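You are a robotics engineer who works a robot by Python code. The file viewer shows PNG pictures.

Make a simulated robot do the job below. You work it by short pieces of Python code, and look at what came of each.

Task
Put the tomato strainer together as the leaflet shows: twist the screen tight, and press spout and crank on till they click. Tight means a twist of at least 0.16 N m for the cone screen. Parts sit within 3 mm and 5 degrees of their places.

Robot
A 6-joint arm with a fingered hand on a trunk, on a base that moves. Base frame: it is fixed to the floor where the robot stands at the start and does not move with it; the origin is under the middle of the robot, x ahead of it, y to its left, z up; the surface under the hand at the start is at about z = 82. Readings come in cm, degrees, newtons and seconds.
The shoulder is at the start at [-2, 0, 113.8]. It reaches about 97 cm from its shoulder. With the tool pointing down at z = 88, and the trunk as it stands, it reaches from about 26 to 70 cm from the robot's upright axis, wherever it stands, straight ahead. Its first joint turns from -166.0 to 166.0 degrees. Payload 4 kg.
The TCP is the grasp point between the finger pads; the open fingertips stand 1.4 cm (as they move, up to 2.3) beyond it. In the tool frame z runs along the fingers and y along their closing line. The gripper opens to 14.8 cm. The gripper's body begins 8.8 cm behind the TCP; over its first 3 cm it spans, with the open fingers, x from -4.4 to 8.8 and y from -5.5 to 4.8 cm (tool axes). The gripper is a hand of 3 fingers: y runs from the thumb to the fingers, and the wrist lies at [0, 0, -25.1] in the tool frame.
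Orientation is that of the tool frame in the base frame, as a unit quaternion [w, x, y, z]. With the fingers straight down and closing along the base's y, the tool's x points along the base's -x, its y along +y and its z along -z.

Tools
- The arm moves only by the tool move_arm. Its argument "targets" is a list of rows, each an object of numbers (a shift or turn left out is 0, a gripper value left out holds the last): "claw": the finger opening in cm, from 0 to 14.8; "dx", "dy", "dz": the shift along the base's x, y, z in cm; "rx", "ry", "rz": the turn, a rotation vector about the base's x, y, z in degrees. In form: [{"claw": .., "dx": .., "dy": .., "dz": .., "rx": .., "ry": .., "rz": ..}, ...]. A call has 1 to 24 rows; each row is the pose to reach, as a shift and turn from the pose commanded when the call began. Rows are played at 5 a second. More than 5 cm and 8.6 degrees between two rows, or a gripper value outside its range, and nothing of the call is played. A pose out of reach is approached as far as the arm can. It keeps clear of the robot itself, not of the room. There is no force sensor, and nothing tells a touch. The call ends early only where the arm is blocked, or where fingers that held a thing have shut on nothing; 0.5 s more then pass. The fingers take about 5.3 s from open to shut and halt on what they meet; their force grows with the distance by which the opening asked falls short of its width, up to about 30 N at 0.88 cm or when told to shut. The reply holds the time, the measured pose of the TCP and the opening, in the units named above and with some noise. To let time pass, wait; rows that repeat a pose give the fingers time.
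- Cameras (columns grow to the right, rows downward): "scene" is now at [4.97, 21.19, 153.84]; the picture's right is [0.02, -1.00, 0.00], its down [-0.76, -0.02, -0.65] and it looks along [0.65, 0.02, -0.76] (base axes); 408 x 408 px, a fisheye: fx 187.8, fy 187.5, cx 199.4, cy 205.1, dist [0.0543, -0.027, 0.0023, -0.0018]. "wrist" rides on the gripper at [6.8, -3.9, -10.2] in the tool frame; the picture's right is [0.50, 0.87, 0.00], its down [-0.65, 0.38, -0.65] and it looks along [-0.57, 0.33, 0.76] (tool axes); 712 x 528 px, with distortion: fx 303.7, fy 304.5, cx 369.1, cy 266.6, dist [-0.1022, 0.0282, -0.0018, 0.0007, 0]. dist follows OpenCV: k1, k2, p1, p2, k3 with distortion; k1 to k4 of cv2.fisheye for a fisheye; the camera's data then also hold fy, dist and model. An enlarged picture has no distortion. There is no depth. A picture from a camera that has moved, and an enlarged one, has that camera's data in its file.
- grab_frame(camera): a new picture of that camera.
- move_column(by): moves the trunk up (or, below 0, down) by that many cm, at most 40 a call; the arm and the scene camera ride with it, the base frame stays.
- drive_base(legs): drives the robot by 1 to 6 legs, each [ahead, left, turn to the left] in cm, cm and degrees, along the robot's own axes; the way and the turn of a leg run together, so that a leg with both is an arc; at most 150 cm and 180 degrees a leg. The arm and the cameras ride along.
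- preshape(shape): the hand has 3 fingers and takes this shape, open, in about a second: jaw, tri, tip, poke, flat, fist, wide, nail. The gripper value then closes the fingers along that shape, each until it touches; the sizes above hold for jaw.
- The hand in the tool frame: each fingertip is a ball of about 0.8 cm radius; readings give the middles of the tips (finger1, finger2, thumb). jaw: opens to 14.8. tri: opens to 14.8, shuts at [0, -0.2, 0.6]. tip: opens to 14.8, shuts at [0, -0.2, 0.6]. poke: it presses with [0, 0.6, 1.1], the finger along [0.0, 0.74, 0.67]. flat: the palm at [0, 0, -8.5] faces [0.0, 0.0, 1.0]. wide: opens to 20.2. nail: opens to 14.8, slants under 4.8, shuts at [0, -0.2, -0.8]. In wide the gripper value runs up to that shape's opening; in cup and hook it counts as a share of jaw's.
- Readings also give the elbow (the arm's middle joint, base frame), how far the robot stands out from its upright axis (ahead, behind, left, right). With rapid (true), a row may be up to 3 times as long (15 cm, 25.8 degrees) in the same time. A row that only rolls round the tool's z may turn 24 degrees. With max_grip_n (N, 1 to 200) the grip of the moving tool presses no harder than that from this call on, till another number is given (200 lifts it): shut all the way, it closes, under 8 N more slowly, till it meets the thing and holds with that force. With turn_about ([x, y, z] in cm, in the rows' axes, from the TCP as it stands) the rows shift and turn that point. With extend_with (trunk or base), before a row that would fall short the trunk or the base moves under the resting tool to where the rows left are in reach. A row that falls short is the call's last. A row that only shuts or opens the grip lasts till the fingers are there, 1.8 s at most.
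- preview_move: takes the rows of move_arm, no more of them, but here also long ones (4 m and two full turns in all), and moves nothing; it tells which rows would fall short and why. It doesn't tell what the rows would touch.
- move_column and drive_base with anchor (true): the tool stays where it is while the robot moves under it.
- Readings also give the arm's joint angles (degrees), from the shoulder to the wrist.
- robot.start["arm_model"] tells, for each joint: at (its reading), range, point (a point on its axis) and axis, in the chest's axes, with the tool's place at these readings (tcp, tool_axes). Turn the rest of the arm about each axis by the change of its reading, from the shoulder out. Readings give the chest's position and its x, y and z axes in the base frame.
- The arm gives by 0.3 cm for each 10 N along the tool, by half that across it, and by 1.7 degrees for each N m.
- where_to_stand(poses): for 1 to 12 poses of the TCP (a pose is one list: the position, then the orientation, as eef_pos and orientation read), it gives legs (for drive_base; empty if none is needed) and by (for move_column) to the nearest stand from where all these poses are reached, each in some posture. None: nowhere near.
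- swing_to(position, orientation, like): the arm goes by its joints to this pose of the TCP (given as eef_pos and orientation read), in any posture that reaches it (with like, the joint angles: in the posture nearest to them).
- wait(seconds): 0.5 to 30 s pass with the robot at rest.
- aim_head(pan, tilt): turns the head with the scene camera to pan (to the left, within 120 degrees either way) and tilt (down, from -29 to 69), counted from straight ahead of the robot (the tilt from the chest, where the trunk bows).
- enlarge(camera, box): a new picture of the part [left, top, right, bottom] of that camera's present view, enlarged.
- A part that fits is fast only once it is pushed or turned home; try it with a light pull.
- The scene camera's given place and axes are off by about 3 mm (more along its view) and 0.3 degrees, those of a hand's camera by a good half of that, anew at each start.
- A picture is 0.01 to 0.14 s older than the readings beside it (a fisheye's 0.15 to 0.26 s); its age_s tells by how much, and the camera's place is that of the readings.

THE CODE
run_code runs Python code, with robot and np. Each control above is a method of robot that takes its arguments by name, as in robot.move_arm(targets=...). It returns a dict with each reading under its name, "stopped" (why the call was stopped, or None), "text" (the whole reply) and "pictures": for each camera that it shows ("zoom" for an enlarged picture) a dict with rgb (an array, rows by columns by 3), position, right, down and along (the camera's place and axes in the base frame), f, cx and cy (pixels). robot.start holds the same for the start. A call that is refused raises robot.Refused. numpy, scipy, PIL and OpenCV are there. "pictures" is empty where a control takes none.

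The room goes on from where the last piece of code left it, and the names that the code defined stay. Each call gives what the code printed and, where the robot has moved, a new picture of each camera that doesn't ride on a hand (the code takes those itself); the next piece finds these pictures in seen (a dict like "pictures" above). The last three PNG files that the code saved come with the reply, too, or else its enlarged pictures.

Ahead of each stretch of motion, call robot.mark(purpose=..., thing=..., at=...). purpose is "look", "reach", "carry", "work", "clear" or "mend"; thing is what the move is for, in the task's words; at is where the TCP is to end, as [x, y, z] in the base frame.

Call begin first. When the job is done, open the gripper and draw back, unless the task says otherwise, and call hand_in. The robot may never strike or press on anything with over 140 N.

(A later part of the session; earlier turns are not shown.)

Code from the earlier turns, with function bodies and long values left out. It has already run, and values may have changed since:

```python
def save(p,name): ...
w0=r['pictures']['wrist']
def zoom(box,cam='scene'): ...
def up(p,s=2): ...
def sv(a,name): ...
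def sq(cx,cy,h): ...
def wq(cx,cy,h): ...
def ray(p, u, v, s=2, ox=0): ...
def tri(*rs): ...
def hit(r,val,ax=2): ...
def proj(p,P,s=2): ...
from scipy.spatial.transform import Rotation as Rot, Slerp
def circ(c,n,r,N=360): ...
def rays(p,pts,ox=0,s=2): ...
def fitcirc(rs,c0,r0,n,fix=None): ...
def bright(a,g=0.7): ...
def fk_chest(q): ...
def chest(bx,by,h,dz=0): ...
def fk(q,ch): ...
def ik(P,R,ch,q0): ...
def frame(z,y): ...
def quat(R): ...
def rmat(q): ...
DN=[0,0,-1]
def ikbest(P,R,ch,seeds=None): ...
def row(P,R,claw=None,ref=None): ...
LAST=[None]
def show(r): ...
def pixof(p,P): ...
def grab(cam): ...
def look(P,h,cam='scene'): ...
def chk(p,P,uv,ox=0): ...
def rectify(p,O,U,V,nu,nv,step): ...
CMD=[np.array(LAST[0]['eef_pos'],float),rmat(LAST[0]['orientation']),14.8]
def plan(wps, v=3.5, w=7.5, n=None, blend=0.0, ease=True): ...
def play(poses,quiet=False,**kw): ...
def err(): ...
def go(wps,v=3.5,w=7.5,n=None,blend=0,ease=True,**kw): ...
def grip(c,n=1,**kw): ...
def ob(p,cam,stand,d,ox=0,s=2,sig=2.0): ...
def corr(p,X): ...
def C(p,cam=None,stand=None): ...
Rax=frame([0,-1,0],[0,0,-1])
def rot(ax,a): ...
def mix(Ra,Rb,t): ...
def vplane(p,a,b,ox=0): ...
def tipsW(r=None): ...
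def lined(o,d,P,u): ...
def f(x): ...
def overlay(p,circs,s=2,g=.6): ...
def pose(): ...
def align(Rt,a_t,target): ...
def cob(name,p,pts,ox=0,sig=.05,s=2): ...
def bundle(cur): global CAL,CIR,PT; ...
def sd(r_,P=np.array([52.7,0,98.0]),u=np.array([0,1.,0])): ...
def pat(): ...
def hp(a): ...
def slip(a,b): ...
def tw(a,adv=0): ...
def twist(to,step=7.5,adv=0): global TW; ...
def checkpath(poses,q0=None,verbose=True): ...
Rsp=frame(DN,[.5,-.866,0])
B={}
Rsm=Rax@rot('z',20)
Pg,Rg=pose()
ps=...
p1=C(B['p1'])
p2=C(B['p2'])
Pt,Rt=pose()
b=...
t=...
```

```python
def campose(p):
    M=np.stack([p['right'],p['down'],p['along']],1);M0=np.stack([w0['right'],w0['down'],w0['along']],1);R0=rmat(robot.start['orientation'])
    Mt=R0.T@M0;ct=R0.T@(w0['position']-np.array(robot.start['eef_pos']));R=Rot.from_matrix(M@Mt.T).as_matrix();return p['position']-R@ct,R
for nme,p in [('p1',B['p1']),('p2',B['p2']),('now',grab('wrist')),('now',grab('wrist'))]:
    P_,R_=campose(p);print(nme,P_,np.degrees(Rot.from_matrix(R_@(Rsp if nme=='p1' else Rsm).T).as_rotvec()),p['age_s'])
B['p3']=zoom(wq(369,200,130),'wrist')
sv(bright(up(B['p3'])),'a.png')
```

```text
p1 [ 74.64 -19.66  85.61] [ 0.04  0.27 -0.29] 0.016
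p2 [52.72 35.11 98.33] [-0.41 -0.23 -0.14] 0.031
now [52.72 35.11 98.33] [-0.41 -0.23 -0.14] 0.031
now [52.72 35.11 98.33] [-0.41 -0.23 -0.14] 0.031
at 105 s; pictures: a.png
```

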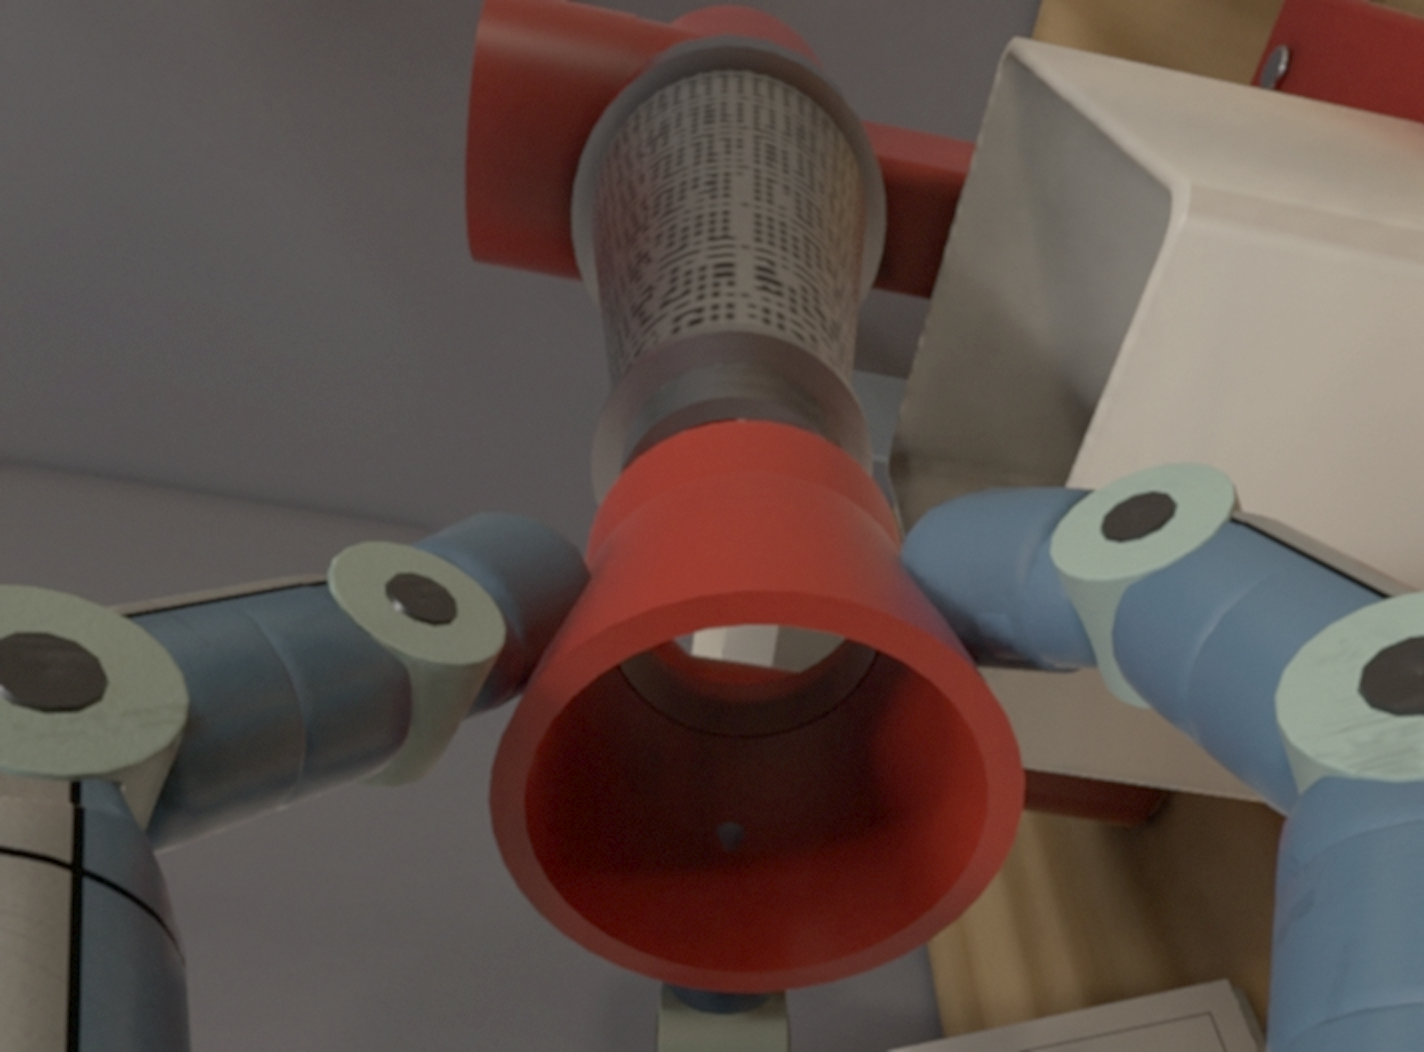

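```python
r=go([([52.38,34.75,98.4],Rsm),([52.38,33.9,98.4],Rsm)],v=.35)
B['p4']=zoom(wq(369,200,110),'wrist')
sv(bright(up(B['p4'])),'a.png')
```

```text
t 106.7 stopped None pos [52.32, 33.85, 98.29] q [-0.125, -0.124, -0.695, 0.697] w 4.26 
 tips [[2.57, 1.58, 0.46], [-2.34, 1.42, 0.55], [-0.02, -2.5, 0.5]] J [-49.6, 56.9, 0.0, 95.5, -43.8, 110.8, 8.3] base [22.01, 18.91, -0.1] trunk [-28.7, 3.0]
 err [-0.06 -0.05 -0.11] [-0.17 -0.28  0.05]
at 107 s; pictures: scene, a.png
```

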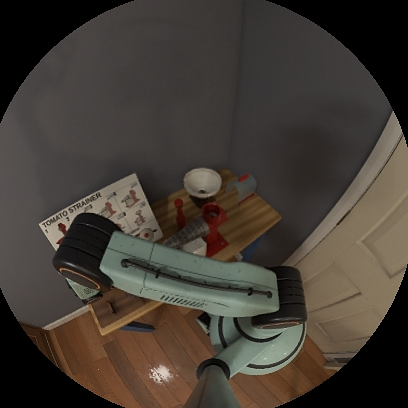

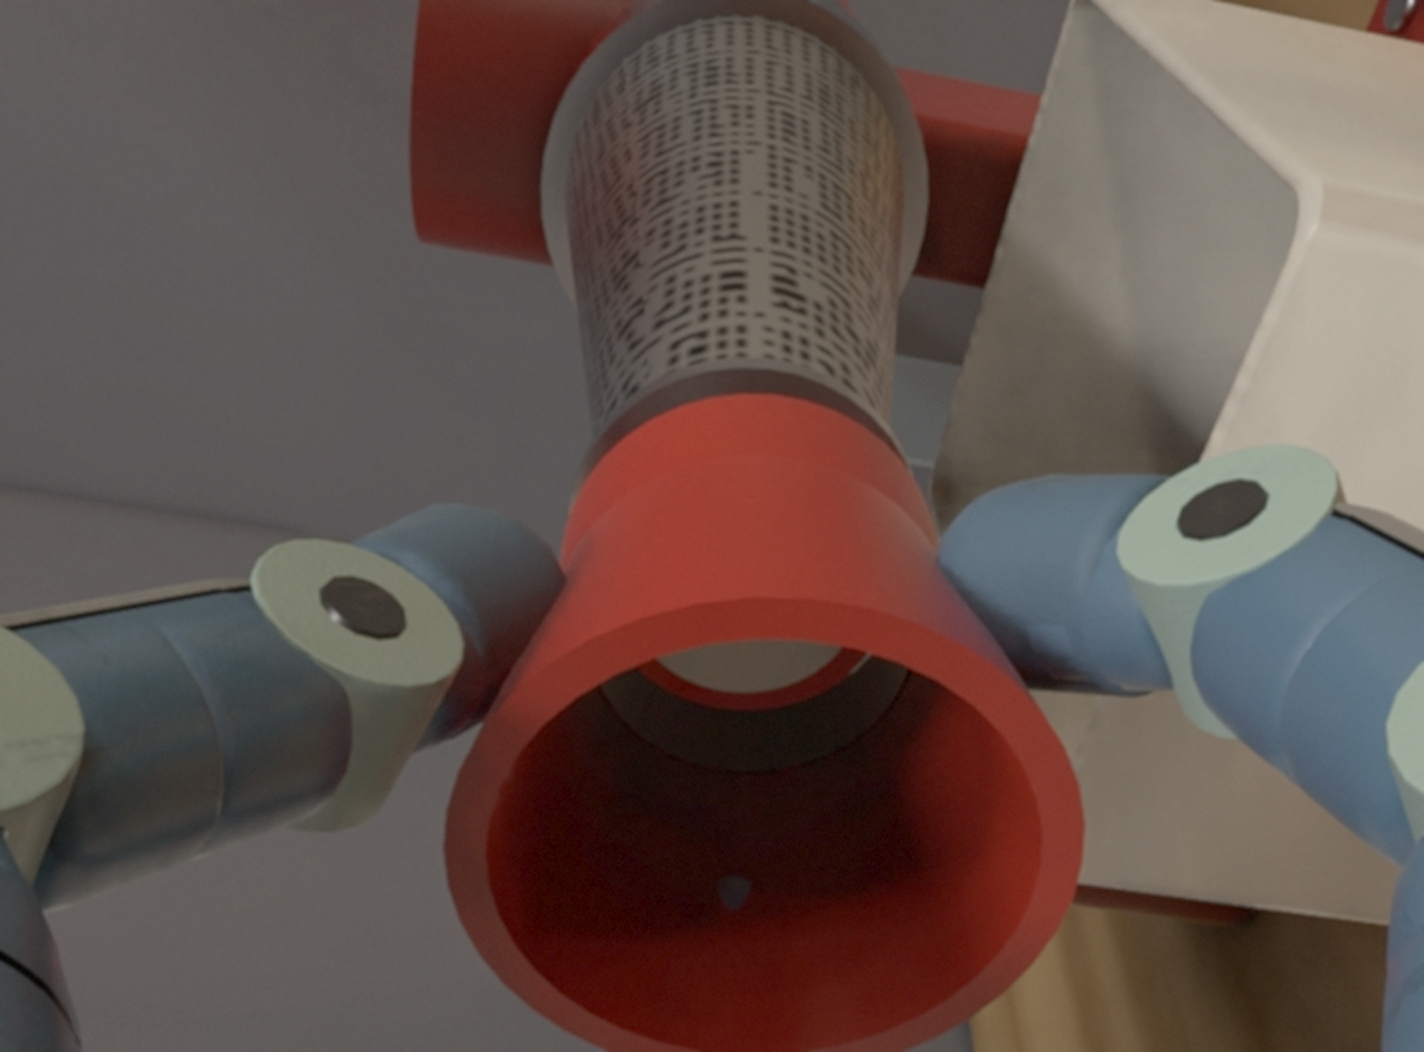

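```python
robot.mark(purpose='work',thing='spout',at=[52.4,32.9,98.4])
r=go([([52.38,32.0,98.46],Rsm)],v=.35)
B['p5']=zoom(wq(369,200,110),'wrist')
sv(bright(up(B['p5'])),'a.png')
```

```text
t 108.2 stopped None pos [52.55, 32.69, 98.34] q [-0.125, -0.124, -0.696, 0.696] w 4.26 
 tips [[2.57, 1.58, 0.46], [-2.34, 1.42, 0.55], [-0.02, -2.5, 0.5]] J [-48.6, 55.9, 0.0, 97.9, -44.6, 109.2, 9.1] base [22.01, 18.93, -0.1] trunk [-28.7, 3.0]
 err [ 0.17  0.69 -0.12] [-0.01 -0.28  0.08]
at 108 s; pictures: scene, a.png
```

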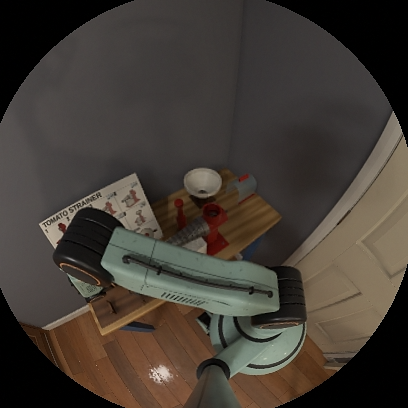

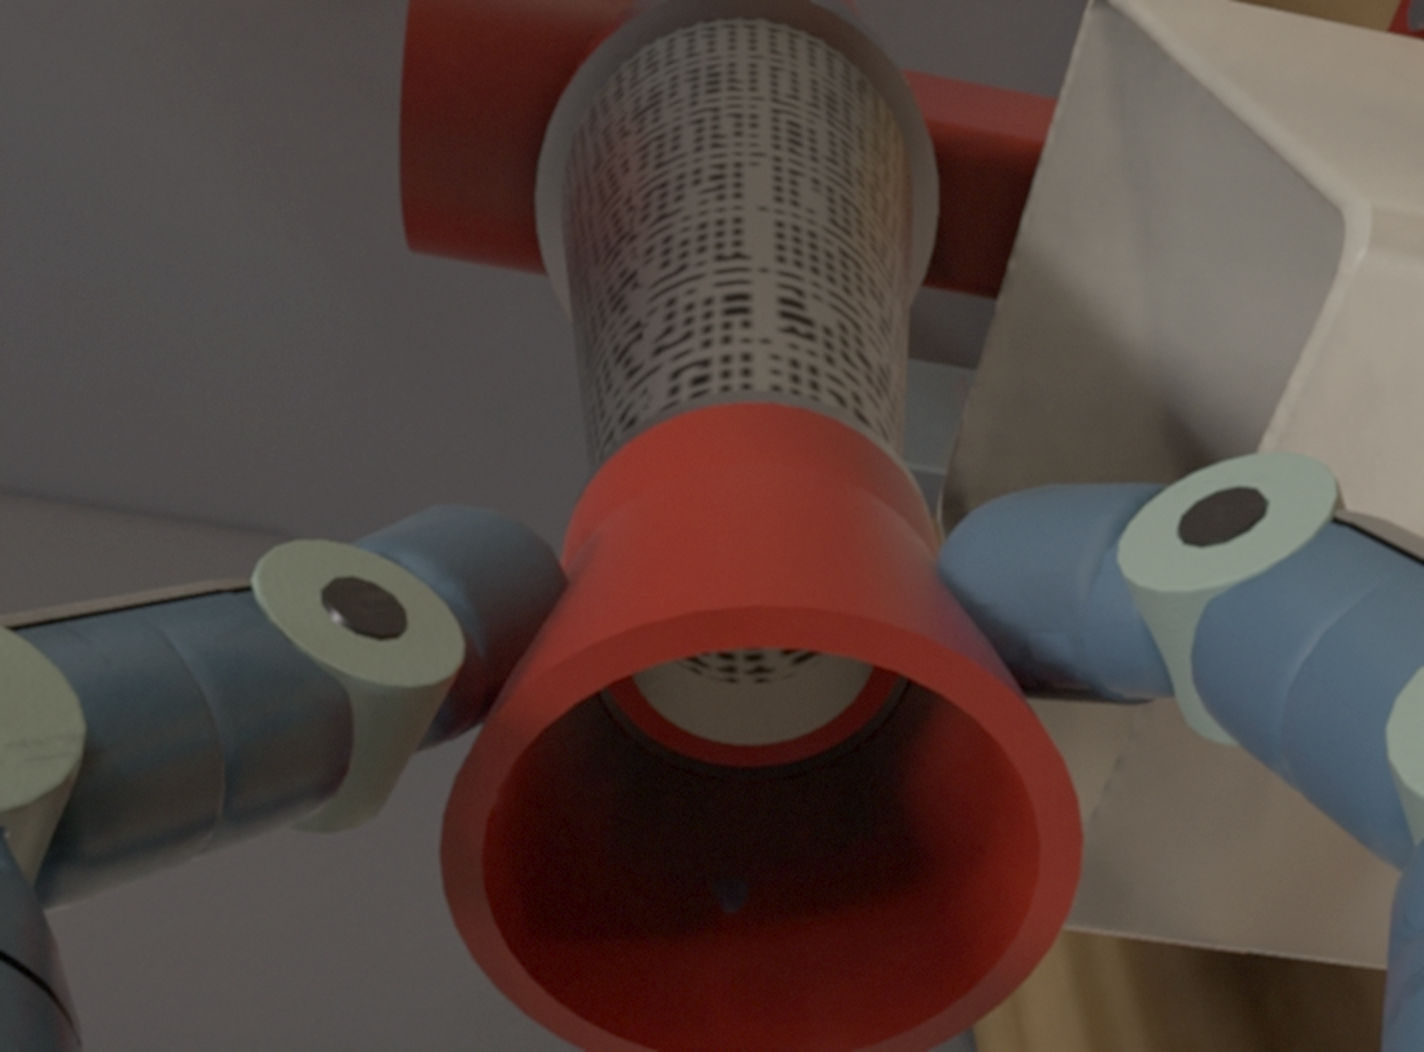

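```python
r=go([([52.4,31.65,98.46],Rsm)],n=2)
B['p6']=zoom(wq(374,200,60),'wrist')
r=go([([52.42,33.02,98.44],Rsm)],n=4)
B['p7']=zoom(wq(374,200,60),'wrist')
print(campose(B['p6'])[0],campose(B['p7'])[0])
sv(bright(np.hstack([B['p6']['rgb'],B['p7']['rgb']])),'a.png')
```

```text
t 108.9 stopped None pos [52.45, 32.63, 98.4] q [0.126, 0.122, 0.696, -0.696] w 4.33 
 tips [[2.61, 1.65, 0.41], [-2.46, 1.23, 0.37], [-0.01, -2.43, 0.46]] J [-48.5, 55.7, 0.0, 98.2, -44.7, 109.0, 9.1] base [22.01, 18.92, -0.1] trunk [-28.7, 3.0]
 err [ 0.05  0.98 -0.06] [-0.06 -0.2   0.32]
t 109.8 stopped None pos [52.65, 32.76, 98.32] q [0.123, 0.123, 0.697, -0.696] w 4.32 
 tips [[2.68, 1.55, 0.56], [-2.34, 1.33, 0.5], [-0.01, -2.43, 0.46]] J [-48.8, 56.2, 0.0, 97.2, -44.4, 109.7, 8.7] base [22.0, 18.88, -0.1] trunk [-28.7, 3.0]
 err [ 0.23 -0.26 -0.12] [ 0.08 -0.03  0.01]
[52.6  32.52 98.43] [52.61 32.61 98.51]
at 110 s; pictures: scene, a.png
```

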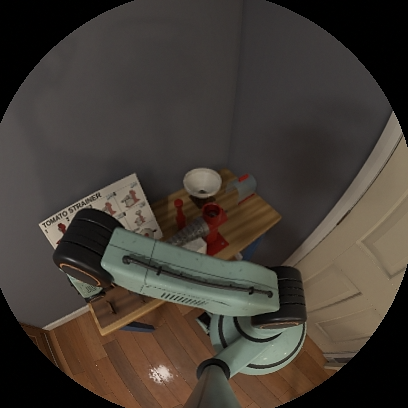

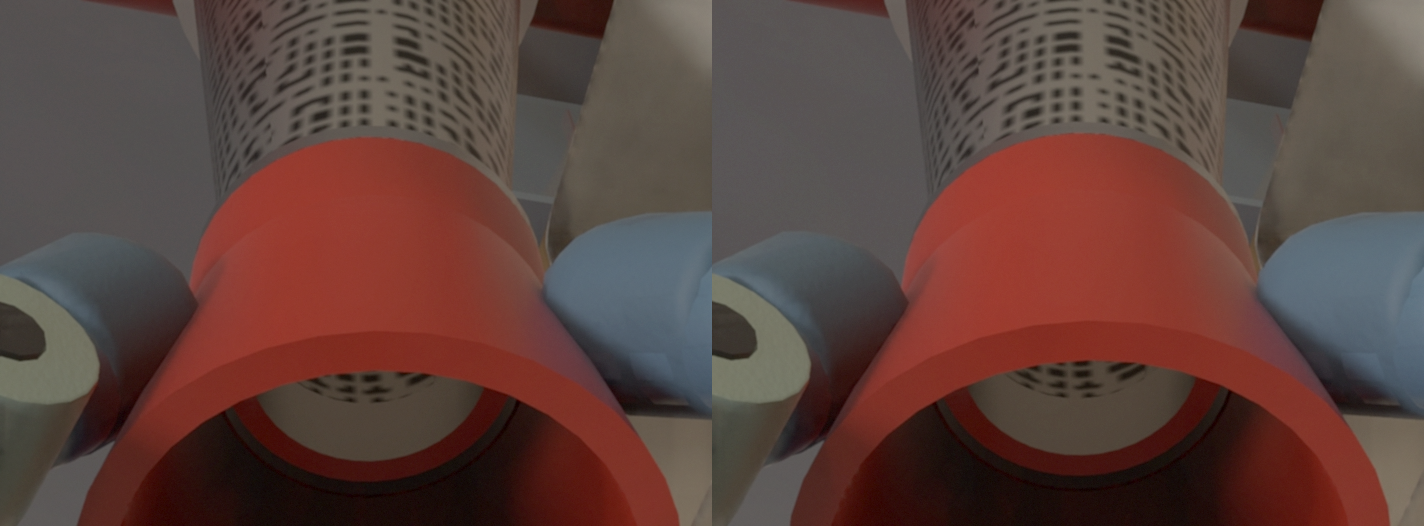

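```python
th=np.radians(-40);Rc0=frame(DN,[np.cos(th),np.sin(th),0])
az=np.radians(50);tilt=22
Rcp=Rot.from_rotvec(np.radians(tilt)*np.array([-np.sin(az),np.cos(az),0])).as_matrix()@Rc0
Q=np.array([[0,-1,0],[0,0,-1],[1,0,0]],float)
Rcm=Q@Rcp
hub=np.array([56.15,38.35,81.9]);Pcp=hub+[0,0,1.72]-.52*Rcp[:,2]
Pcm=np.array([52.6,3.1,98])+Q@(Pcp-hub)
print(Rcp[:,2],Rcm[:,2],Pcp,Pcm,'wrist',Pcm-25.1*Rcm[:,2])
def hand_pts(P,R,w_):
    r_=np.interp(w_,[0,2,3.7,5.5,7.5,14.8],[.6,1.65,2.25,3.55,4.55,8.2]);pts=[]
    for a in np.radians([30,150,270]):
        u=np.array([np.cos(a),np.sin(a),0]);rp=4.2+.42*r_
        for rr,zz,rad in [(r_,.55,.95),(r_+(rp-r_)*.42,-.85,1.1),(rp,-3.2,1.3),((rp+3.8)/2,-6,1.1),(3.8,-9,1.2)]: pts.append((u*rr+[0,0,zz],rad))
    pts+=[(np.array([0,0,-12.5]),4.3),(np.array([0,0,-17]),3.5),(np.array([0,0,-20.5]),4),(np.array([0,0,-25.1]),4.3),(np.array([7.4,-4.25,-10.9]),1.9)]
    return np.array([P+R@p for p,_ in pts]),np.array([x for _,x in pts])
def d_cyl(X,c_,ax,r_,a,b):
    o=[i for i in range(3) if i!=ax];dr=np.linalg.norm(X[:,o]-np.array(c_),axis=1)-r_;da=np.maximum(a-X[:,ax],X[:,ax]-b)
    return np.hypot(np.maximum(dr,0),np.maximum(da,0))+np.minimum(np.maximum(dr,da),0)
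def d_box(X,lo_,hi_):
    d=np.maximum(np.array(lo_)-X,X-np.array(hi_));return np.linalg.norm(np.maximum(d,0),axis=1)+np.minimum(d.max(1),0)
OB={'spout':lambda X:d_cyl(X,(52.65,98.05),1,2.8,16,34.2),'barrel':lambda X:d_cyl(X,(52.65,98.05),1,3.5,6,16),'throat':lambda X:d_cyl(X,(52.6,11),2,3.2,82,104.6),
'tub':lambda X:d_box(X,[47.7,15.9,82],[57.7,28.9,92.9]),'plunger':lambda X:d_cyl(X,(65.6,16.45),2,2.1,82,99.4),'hopper':lambda X:d_cyl(X,(73.75,-.66),2,8.6,82,95.1),
'guard':lambda X:np.minimum(d_box(X,[60.3,-24.3,82],[69.7,-12.2,92.7]),d_box(X,[64.4,-21.3,82],[65.6,-15.2,94.8])),'wallR':lambda X:X[:,1]+27.55,'wallB':lambda X:86.1-X[:,0],
'prongs':lambda X:d_box(X,[44,46,82],[61.5,49,87.3]),'leaf':lambda X:d_box((X-[65.6,25.8,82.6])@np.array([[.87,0,.494],[0,1,0],[-.494,0,.87]]),[0,0,-1],[3,42,30])}
def clear(poses,extra=None,skip=()):
    out={}
    for i,(P,R,c_) in enumerate(poses):
        X,rad=hand_pts(P,R,c_ if c_>0 else LAST[0]['gripper_width'])
        if extra is not None: X=np.vstack([X,P+extra[0]@R.T]);rad=np.r_[rad,extra[1]]
        for k,f in OB.items():
            if k in skip: continue
            d=(f(X)-rad).min()
            if k not in out or d<out[k][0]: out[k]=(round(float(d),1),i)
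    print({k:v for k,v in out.items() if v[0]<6})
sav=list(CMD);CMD[2]=7.0
ps=plan([([52.6,36.3,98.4],mix(Rsm,Rcp,.06),7),([58.5,42.5,94],mix(Rsm,Rcp,.8),4.5),(Pcp-4*Rcp[:,2],Rcp,4.2)],v=2,w=8,blend=1)
checkpath(ps,verbose=2);clear(ps[1:]);clear([(Pcp,Rcp,4.2)])
CMD[:]=[Pcp,Rcp,0]
crank_t=((np.array([[56.15,38.35,83.2],[53,38.35,82.3],[50,38.35,82.3],[46.5,38.35,82.8],[46.5,38.35,85.5],[46.5,38.35,88.3]])-Pcp)@Rcp,np.array([1.5,.9,.9,1.4,1.3,1.3]))
ps2=plan([([57.5,40,90],Rcp),([58,40,106],mix(Rcp,Rcm,.05)),([55,18,117],mix(Rcp,Rcm,.4)),([52.6,0,111],mix(Rcp,Rcm,.8)),(Pcm+[0,0,2],Rcm),(Pcm,Rcm)],w=8,blend=1)
checkpath(ps2,q0=[-35,45,0,100,-20,55,75],verbose=2);clear(ps2,crank_t)
CMD[:]=sav
```

```text
[-0.24 -0.29 -0.93] [ 0.29  0.93 -0.24] [56.28 38.5  84.1 ] [52.45  0.9  98.13] wrist [ 45.25 -22.37 104.17]
0 [52.47 34.01 98.43] q [-49.  57.  95. -43. 111.   9.] e 0.0 wrist [53.  59.1 98.7] cam [44.4 44.9 99.8]
2 [53.06 36.76 98.05] q [-48.  58.  86. -37. 114.  15.] e 0.0 wrist [ 56.6  61.5 100.2] cam [46.3 48.5 99.1]
4 [54.15 37.92 97.25] q [-45.  58.  79. -31. 113.  25.] e 0.0 wrist [ 61.2  61.4 102.6] cam [49.3 50.6 98.2]
6 [55.23 39.07 96.44] q [-43.  57.  75. -25. 110.  35.] e 0.0 wrist [ 64.8  60.4 105.4] cam [52.4 52.3 97.7]
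8 [56.32 40.21 95.62] q [-40.  55.  73. -20. 105.  46.] e 0.0 wrist [ 67.2  58.9 108.4] cam [55.5 53.6 97.7]
10 [57.41 41.35 94.81] q [-38.  51.  75. -15.  97.  56.] e 0.0 wrist [ 68.4  56.8 111.2] cam [58.4 54.5 98.1]
12 [58.26 42.13 93.64] q [-37.  47.  80. -12.  86.  66.] e 0.0 wrist [ 68.1  54.2 113.2] cam [60.6 54.7 98.4]
14 [57.78 40.87 90.47] q [-35.  42.  92. -11.  69.  75.] e 0.0 wrist [ 65.7  50.1 112.4] cam [61.1 52.6 96.6]
16 [57.24 39.65 87.81] q [-33.  40. 101. -12.  56.  82.] e 0.0 wrist [ 63.3  46.8 111.1] cam [60.9 50.6 95. ]
{'spout': (0.6, 0), 'tub': (5.4, 15), 'prongs': (2.7, 15), 'leaf': (4.4, 15)}
{'spout': (4.0, 0), 'tub': (4.3, 0), 'prongs': (1.9, 0), 'leaf': (3.4, 0)}
0 [56.61 38.91 85.7 ] q [-33.  41. 103. -13.  53.  83.] e 0.0 wrist [ 62.6  46.1 108.9] cam [60.3 49.9 92.9]
2 [57.54 39.96 92.23] q [-33.  35. 101. -11.  60.  81.] e 0.0 wrist [ 63.3  47.  115.6] cam [61.1 50.9 99.5]
4 [57.78 40.   98.96] q [-34.  27. 101. -11.  66.  79.] e 0.0 wrist [ 62.8  46.6 122.6] cam [ 60.9  50.8 106.6]
6 [ 57.87  39.3  105.26] q [-34.  19. 101. -11.  70.  75.] e 0.0 wrist [ 61.8  45.2 129.3] cam [ 60.3  49.9 113.4]
8 [ 57.22  34.28 108.86] q [-28.   7. 111. -11.  63.  65.] e 0.0 wrist [ 58.2  38.  133.6] cam [ 57.7  44.2 118.2]
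10 [ 56.4   28.3  111.85] q [-18.  -6. 120.  -6.  55.  46.] e 0.0 wrist [ 54.3  29.  136.8] cam [ 54.7  37.  122.2]
12 [ 55.59  22.31 114.84] q [ -2. -15. 125.   6.  52.  17.] e 0.0 wrist [ 50.7  19.8 139.3] cam [ 51.7  29.5 125.8]
14 [ 54.79  16.39 116.29] q [ 20. -18. 128.  27.  55. -22.] e 0.0 wrist [ 47.4  10.  139.4] cam [ 48.7  21.5 127.4]
16 [ 54.01  10.6  114.53] q [ 41. -10. 130.  45.  64. -62.] e 0.0 wrist [ 44.6  -0.4 135. ] cam [ 45.7  12.9 125.1]
18 [ 53.24   4.82 112.61] q [ 54.   5. 124.  51.  77. -88.] e 0.0 wrist [ 43.  -10.7 129.4] cam [ 43.3   4.2 121.9]
20 [ 52.63   0.53 109.56] q [  60.   21.  116.   51.   88. -105.] e 0.0 wrist [ 42.8 -18.8 122.2] cam [ 41.7  -3.  116.9]
22 [ 52.49   0.64 103.17] q [  59.   37.  111.   51.   93. -121.] e 0.0 wrist [ 44.2 -21.6 111.3] cam [ 41.4  -5.5 108.1]
24 [52.45  0.9  98.13] q [  57.   47.  107.   50.   95. -129.] e 0.0 wrist [ 45.3 -22.3 104.2] cam [ 41.5  -6.3 101.8]
{'spout': (1.5, 2), 'barrel': (2.4, 24), 'throat': (1.0, 16), 'tub': (4.6, 0), 'wallR': (0.9, 24), 'prongs': (1.8, 0), 'leaf': (3.8, 0)}
at 110 s; pictures: none, as the robot has not moved
```

```python
robot.mark(purpose='clear',thing='spout',at=[52.6,36.3,98.4])
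r=play([(np.array([52.5,32.8,98.4]),Rsm,4.3),(np.array([52.5,32.8,98.4]),Rsm,7.0)],quiet=True)
robot.mark(purpose='reach',thing='crank',at=[float(x) for x in Pcp])
ps=plan([([52.6,36.3,98.4],mix(Rsm,Rcp,.08),7),([58.5,42.5,94],mix(Rsm,Rcp,.8),4.5),(Pcp-4*Rcp[:,2],Rcp,4.0)],v=2,w=8.2,blend=1)
r=play(ps)
B['c1']=zoom(wq(369,200,110),'wrist');B['c1s']=look([55,37,85],22)
sv(bright(up(B['c1'])),'a.png');sv(bright(up(B['c1s'])),'b.png')
```

```text
t 114.9 stopped None pos [57.2, 39.61, 87.77] q [0.08, 0.89, 0.413, -0.174] w 3.92 
 tips [[2.4, 1.38, 0.56], [-2.4, 1.43, 0.57], [-0.08, -2.79, 0.58]] J [-32.9, 39.6, 0.0, 100.5, -11.8, 56.2, 82.1] base [22.01, 18.91, -0.1] trunk [-28.7, 3.0]
 err [-0.04 -0.04 -0.04] [-0.02  0.12 -0.23]
at 115 s; pictures: scene, a.png, b.png
```

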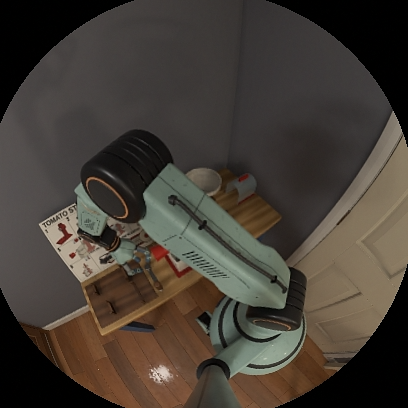

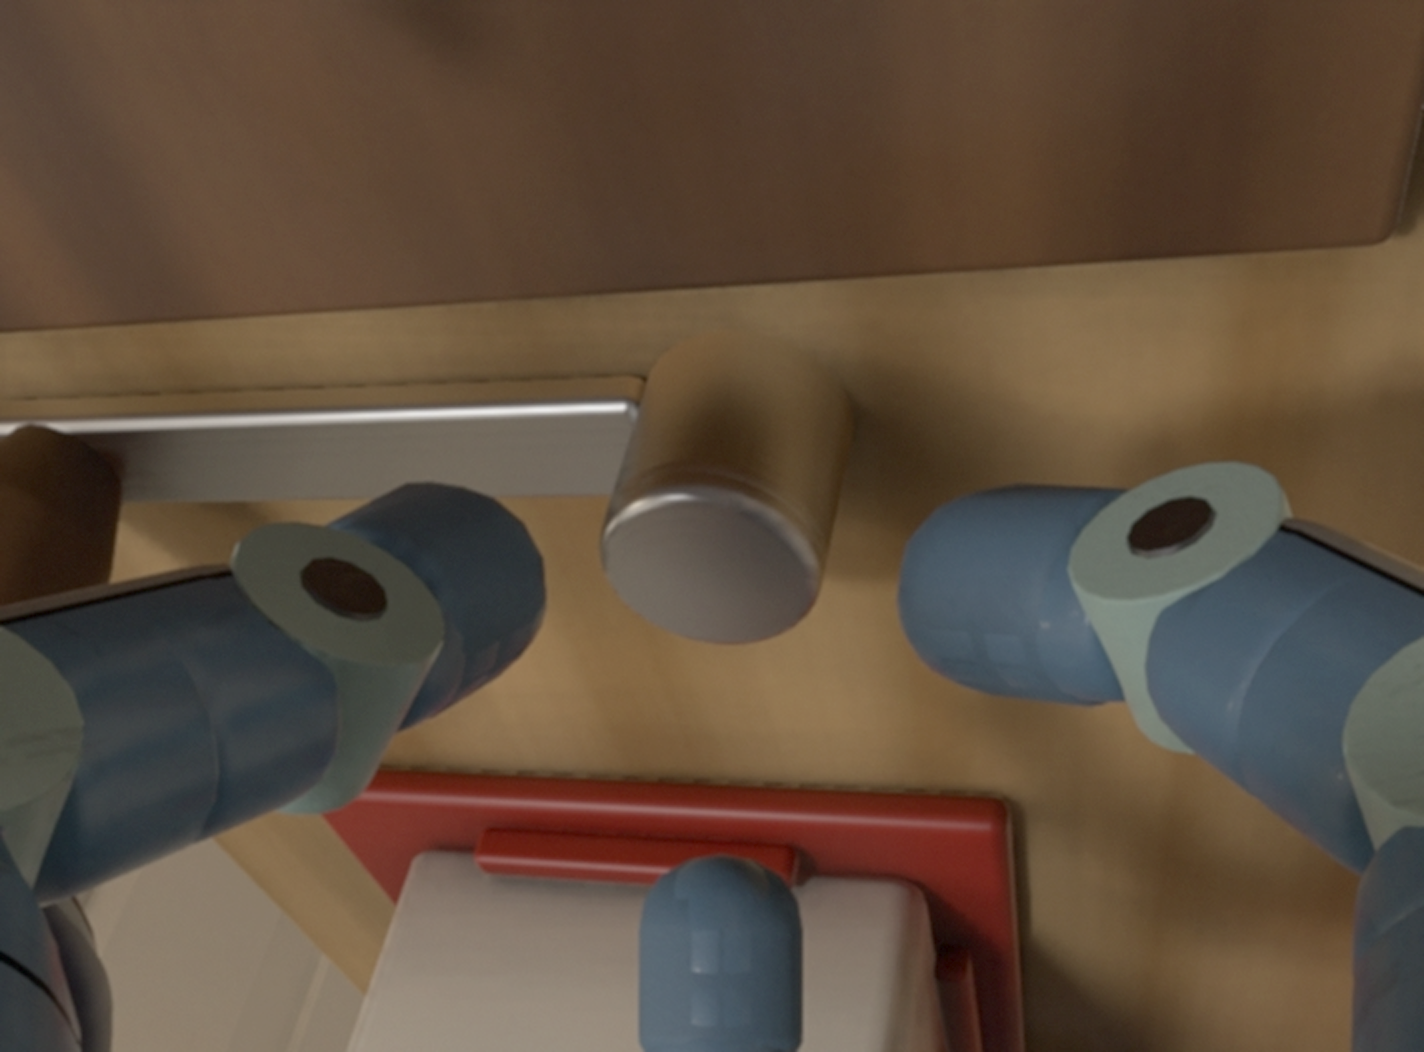

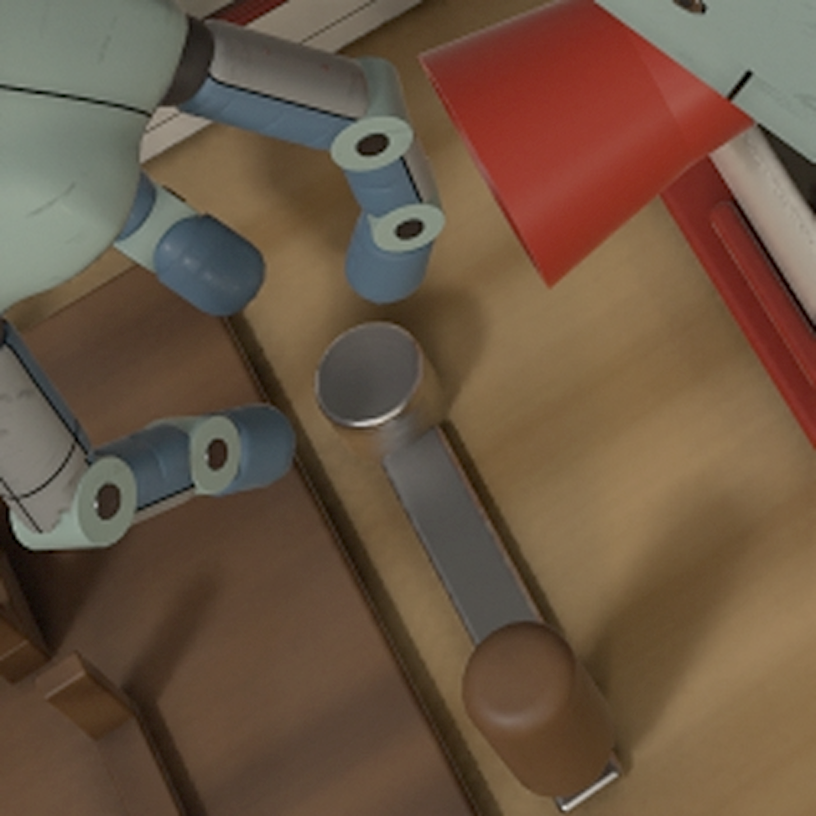

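```python
c1=C(B['c1']);s=C(B['c1s'])
print(campose(B['c1'])[0],CMD[0])
print('top',fitcirc(rays(c1,[(602,550),(622,508),(690,487),(760,510),(820,580),(795,628),(735,644),(660,625)])+rays(s,[(314,385),(335,338),(378,321),(412,336),(424,365),(403,412),(362,430),(328,416)]),[56.15,38.35,84.6],1.25,[0,0,1]))
print('bottom',fitcirc(rays(c1,[(650,372),(680,342),(735,328),(800,345),(853,405)]),[56.15,38.35,81.9],1.27,[0,0,1],fix=[1]))
print('bar',tri(ray(c1,628,408),ray(s,384,464)),'board',tri(ray(c1,1390,238),ray(C(B['crank']),200,205,s=3)))
print('dip',tri(ray(c1,343,587),ray(s,215,455)))
print(Pcp+np.array(LAST[0]['fingertips'])@Rcp.T)
```

```text
[57.17 39.45 87.87] [57.24 39.65 87.81]
top (array([56.26, 38.38, 84.44,  1.29]), 0.072)
bottom (array([56.3 , 38.35, 81.94,  1.32]), 0.006)
bar (array([54.98, 39.06, 82.44]), 0.07) board (array([62.97, 40.8 , 82.49]), 0.09)
dip (array([54.8 , 41.96, 88.05]), 0.16)
[[58.63 39.16 82.68]
 [55.8  35.71 84.47]
 [53.95 40.07 83.59]]
at 115 s; pictures: none, as the robot has not moved
```

```python
tilt=20
Rcp=Rot.from_rotvec(np.radians(tilt)*np.array([-np.sin(az),np.cos(az),0])).as_matrix()@Rc0
hub=np.array([56.28,38.4,81.85]);Pcp=hub+[0,0,1.6]-.54*Rcp[:,2]
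ps=plan([(Pcp+[.15,.2,2.3],Rcp,4.0),(Pcp+[0,0,.25],Rcp,4.0)],v=.7)
ps+=[(Pcp+[0,0,.1],Rcp,3.3),(Pcp,Rcp,3.0),(Pcp,Rcp,0)]
r=play(ps);print(tipsW())
B['c2']=zoom(wq(369,200,110),'wrist');B['c2s']=look([55,37,85],22)
sv(bright(up(B['c2'])),'a.png');sv(bright(up(B['c2s'])),'b.png')
```

```text
t 117.5 stopped None pos [56.41, 38.46, 83.94] q [0.073, 0.893, 0.415, -0.158] w 3.28 
 tips [[1.47, 0.9, 0.16], [-1.42, 0.8, 0.22], [-0.01, -1.91, 0.35]] J [-31.7, 41.8, 0.0, 104.5, -12.8, 47.9, 82.7] base [22.01, 18.91, -0.1] trunk [-28.7, 3.0]
 err [ 0.01 -0.08 -0.02] [-0.01  0.06 -0.16]
[[57.95 38.89 83.29]
 [56.11 36.87 84.22]
 [54.87 39.59 83.62]]
at 118 s; pictures: scene, a.png, b.png
```

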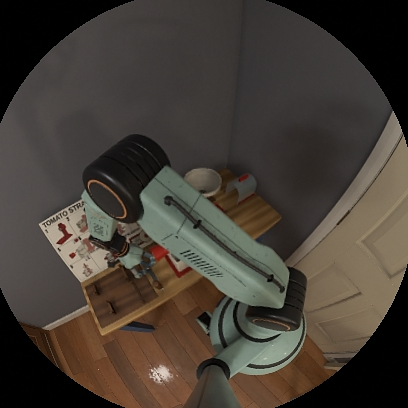

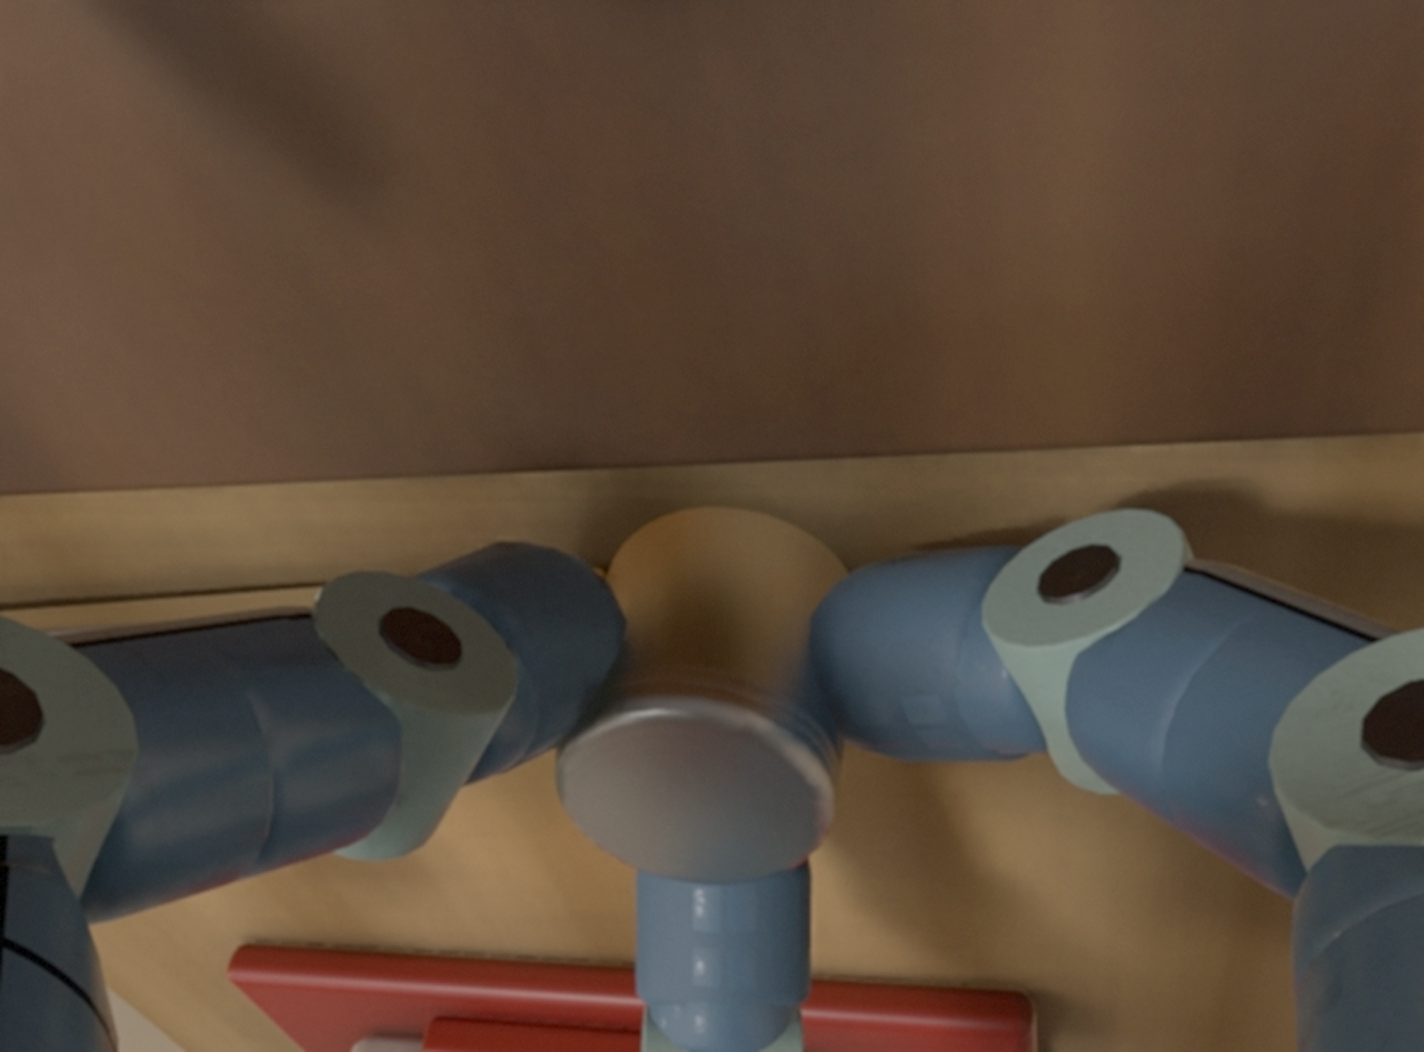

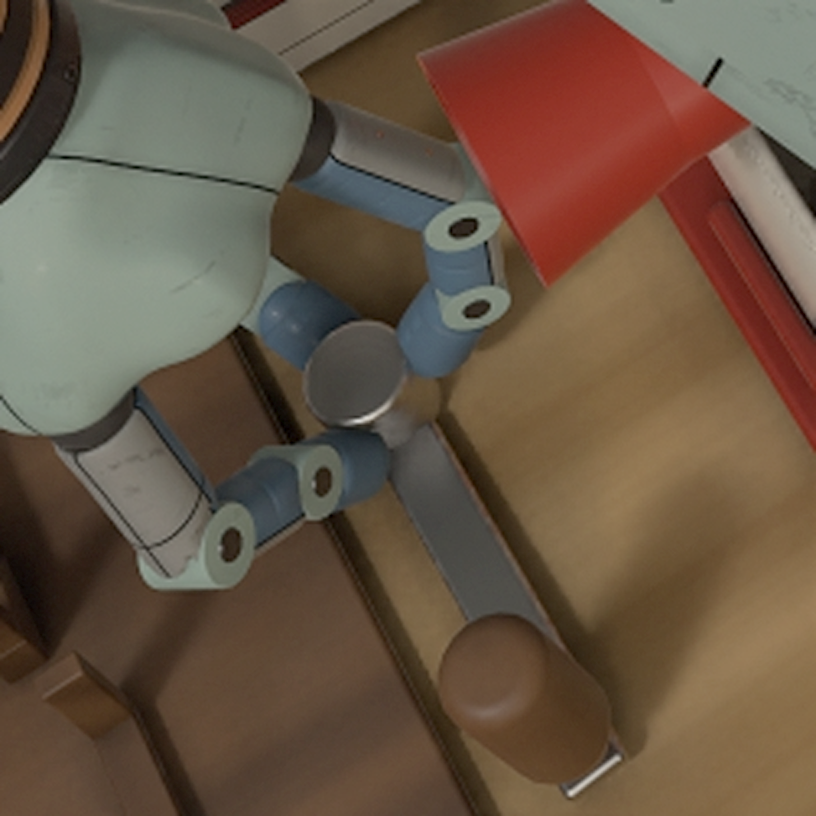

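```python
robot.mark(purpose='carry',thing='crank',at=[52.5,1.2,98.1])
r=go([(Pcp+[.3,.3,2.5],)],v=.85)
B['c3']=zoom(wq(369,200,110),'wrist');B['c3s']=look([54,38,87],22);B['c3w']=zoom(wq(260,215,130),'wrist')
sv(bright(up(B['c3'])),'a.png');sv(bright(up(B['c3s'])),'b.png');sv(bright(up(B['c3w'])),'c.png')
```

```text
t 118.6 stopped None pos [56.66, 38.8, 86.34] q [0.074, 0.893, 0.414, -0.158] w 3.24 
 tips [[1.5, 0.92, 0.29], [-1.27, 0.95, 0.22], [-0.01, -1.91, 0.35]] J [-32.0, 39.2, 0.0, 104.1, -12.2, 50.9, 82.1] base [22.01, 18.91, -0.1] trunk [-28.7, 3.0]
 err [-0.04 -0.04 -0.12] [-0.13  0.01 -0.24]
at 119 s; pictures: scene, a.png, b.png, c.png
```

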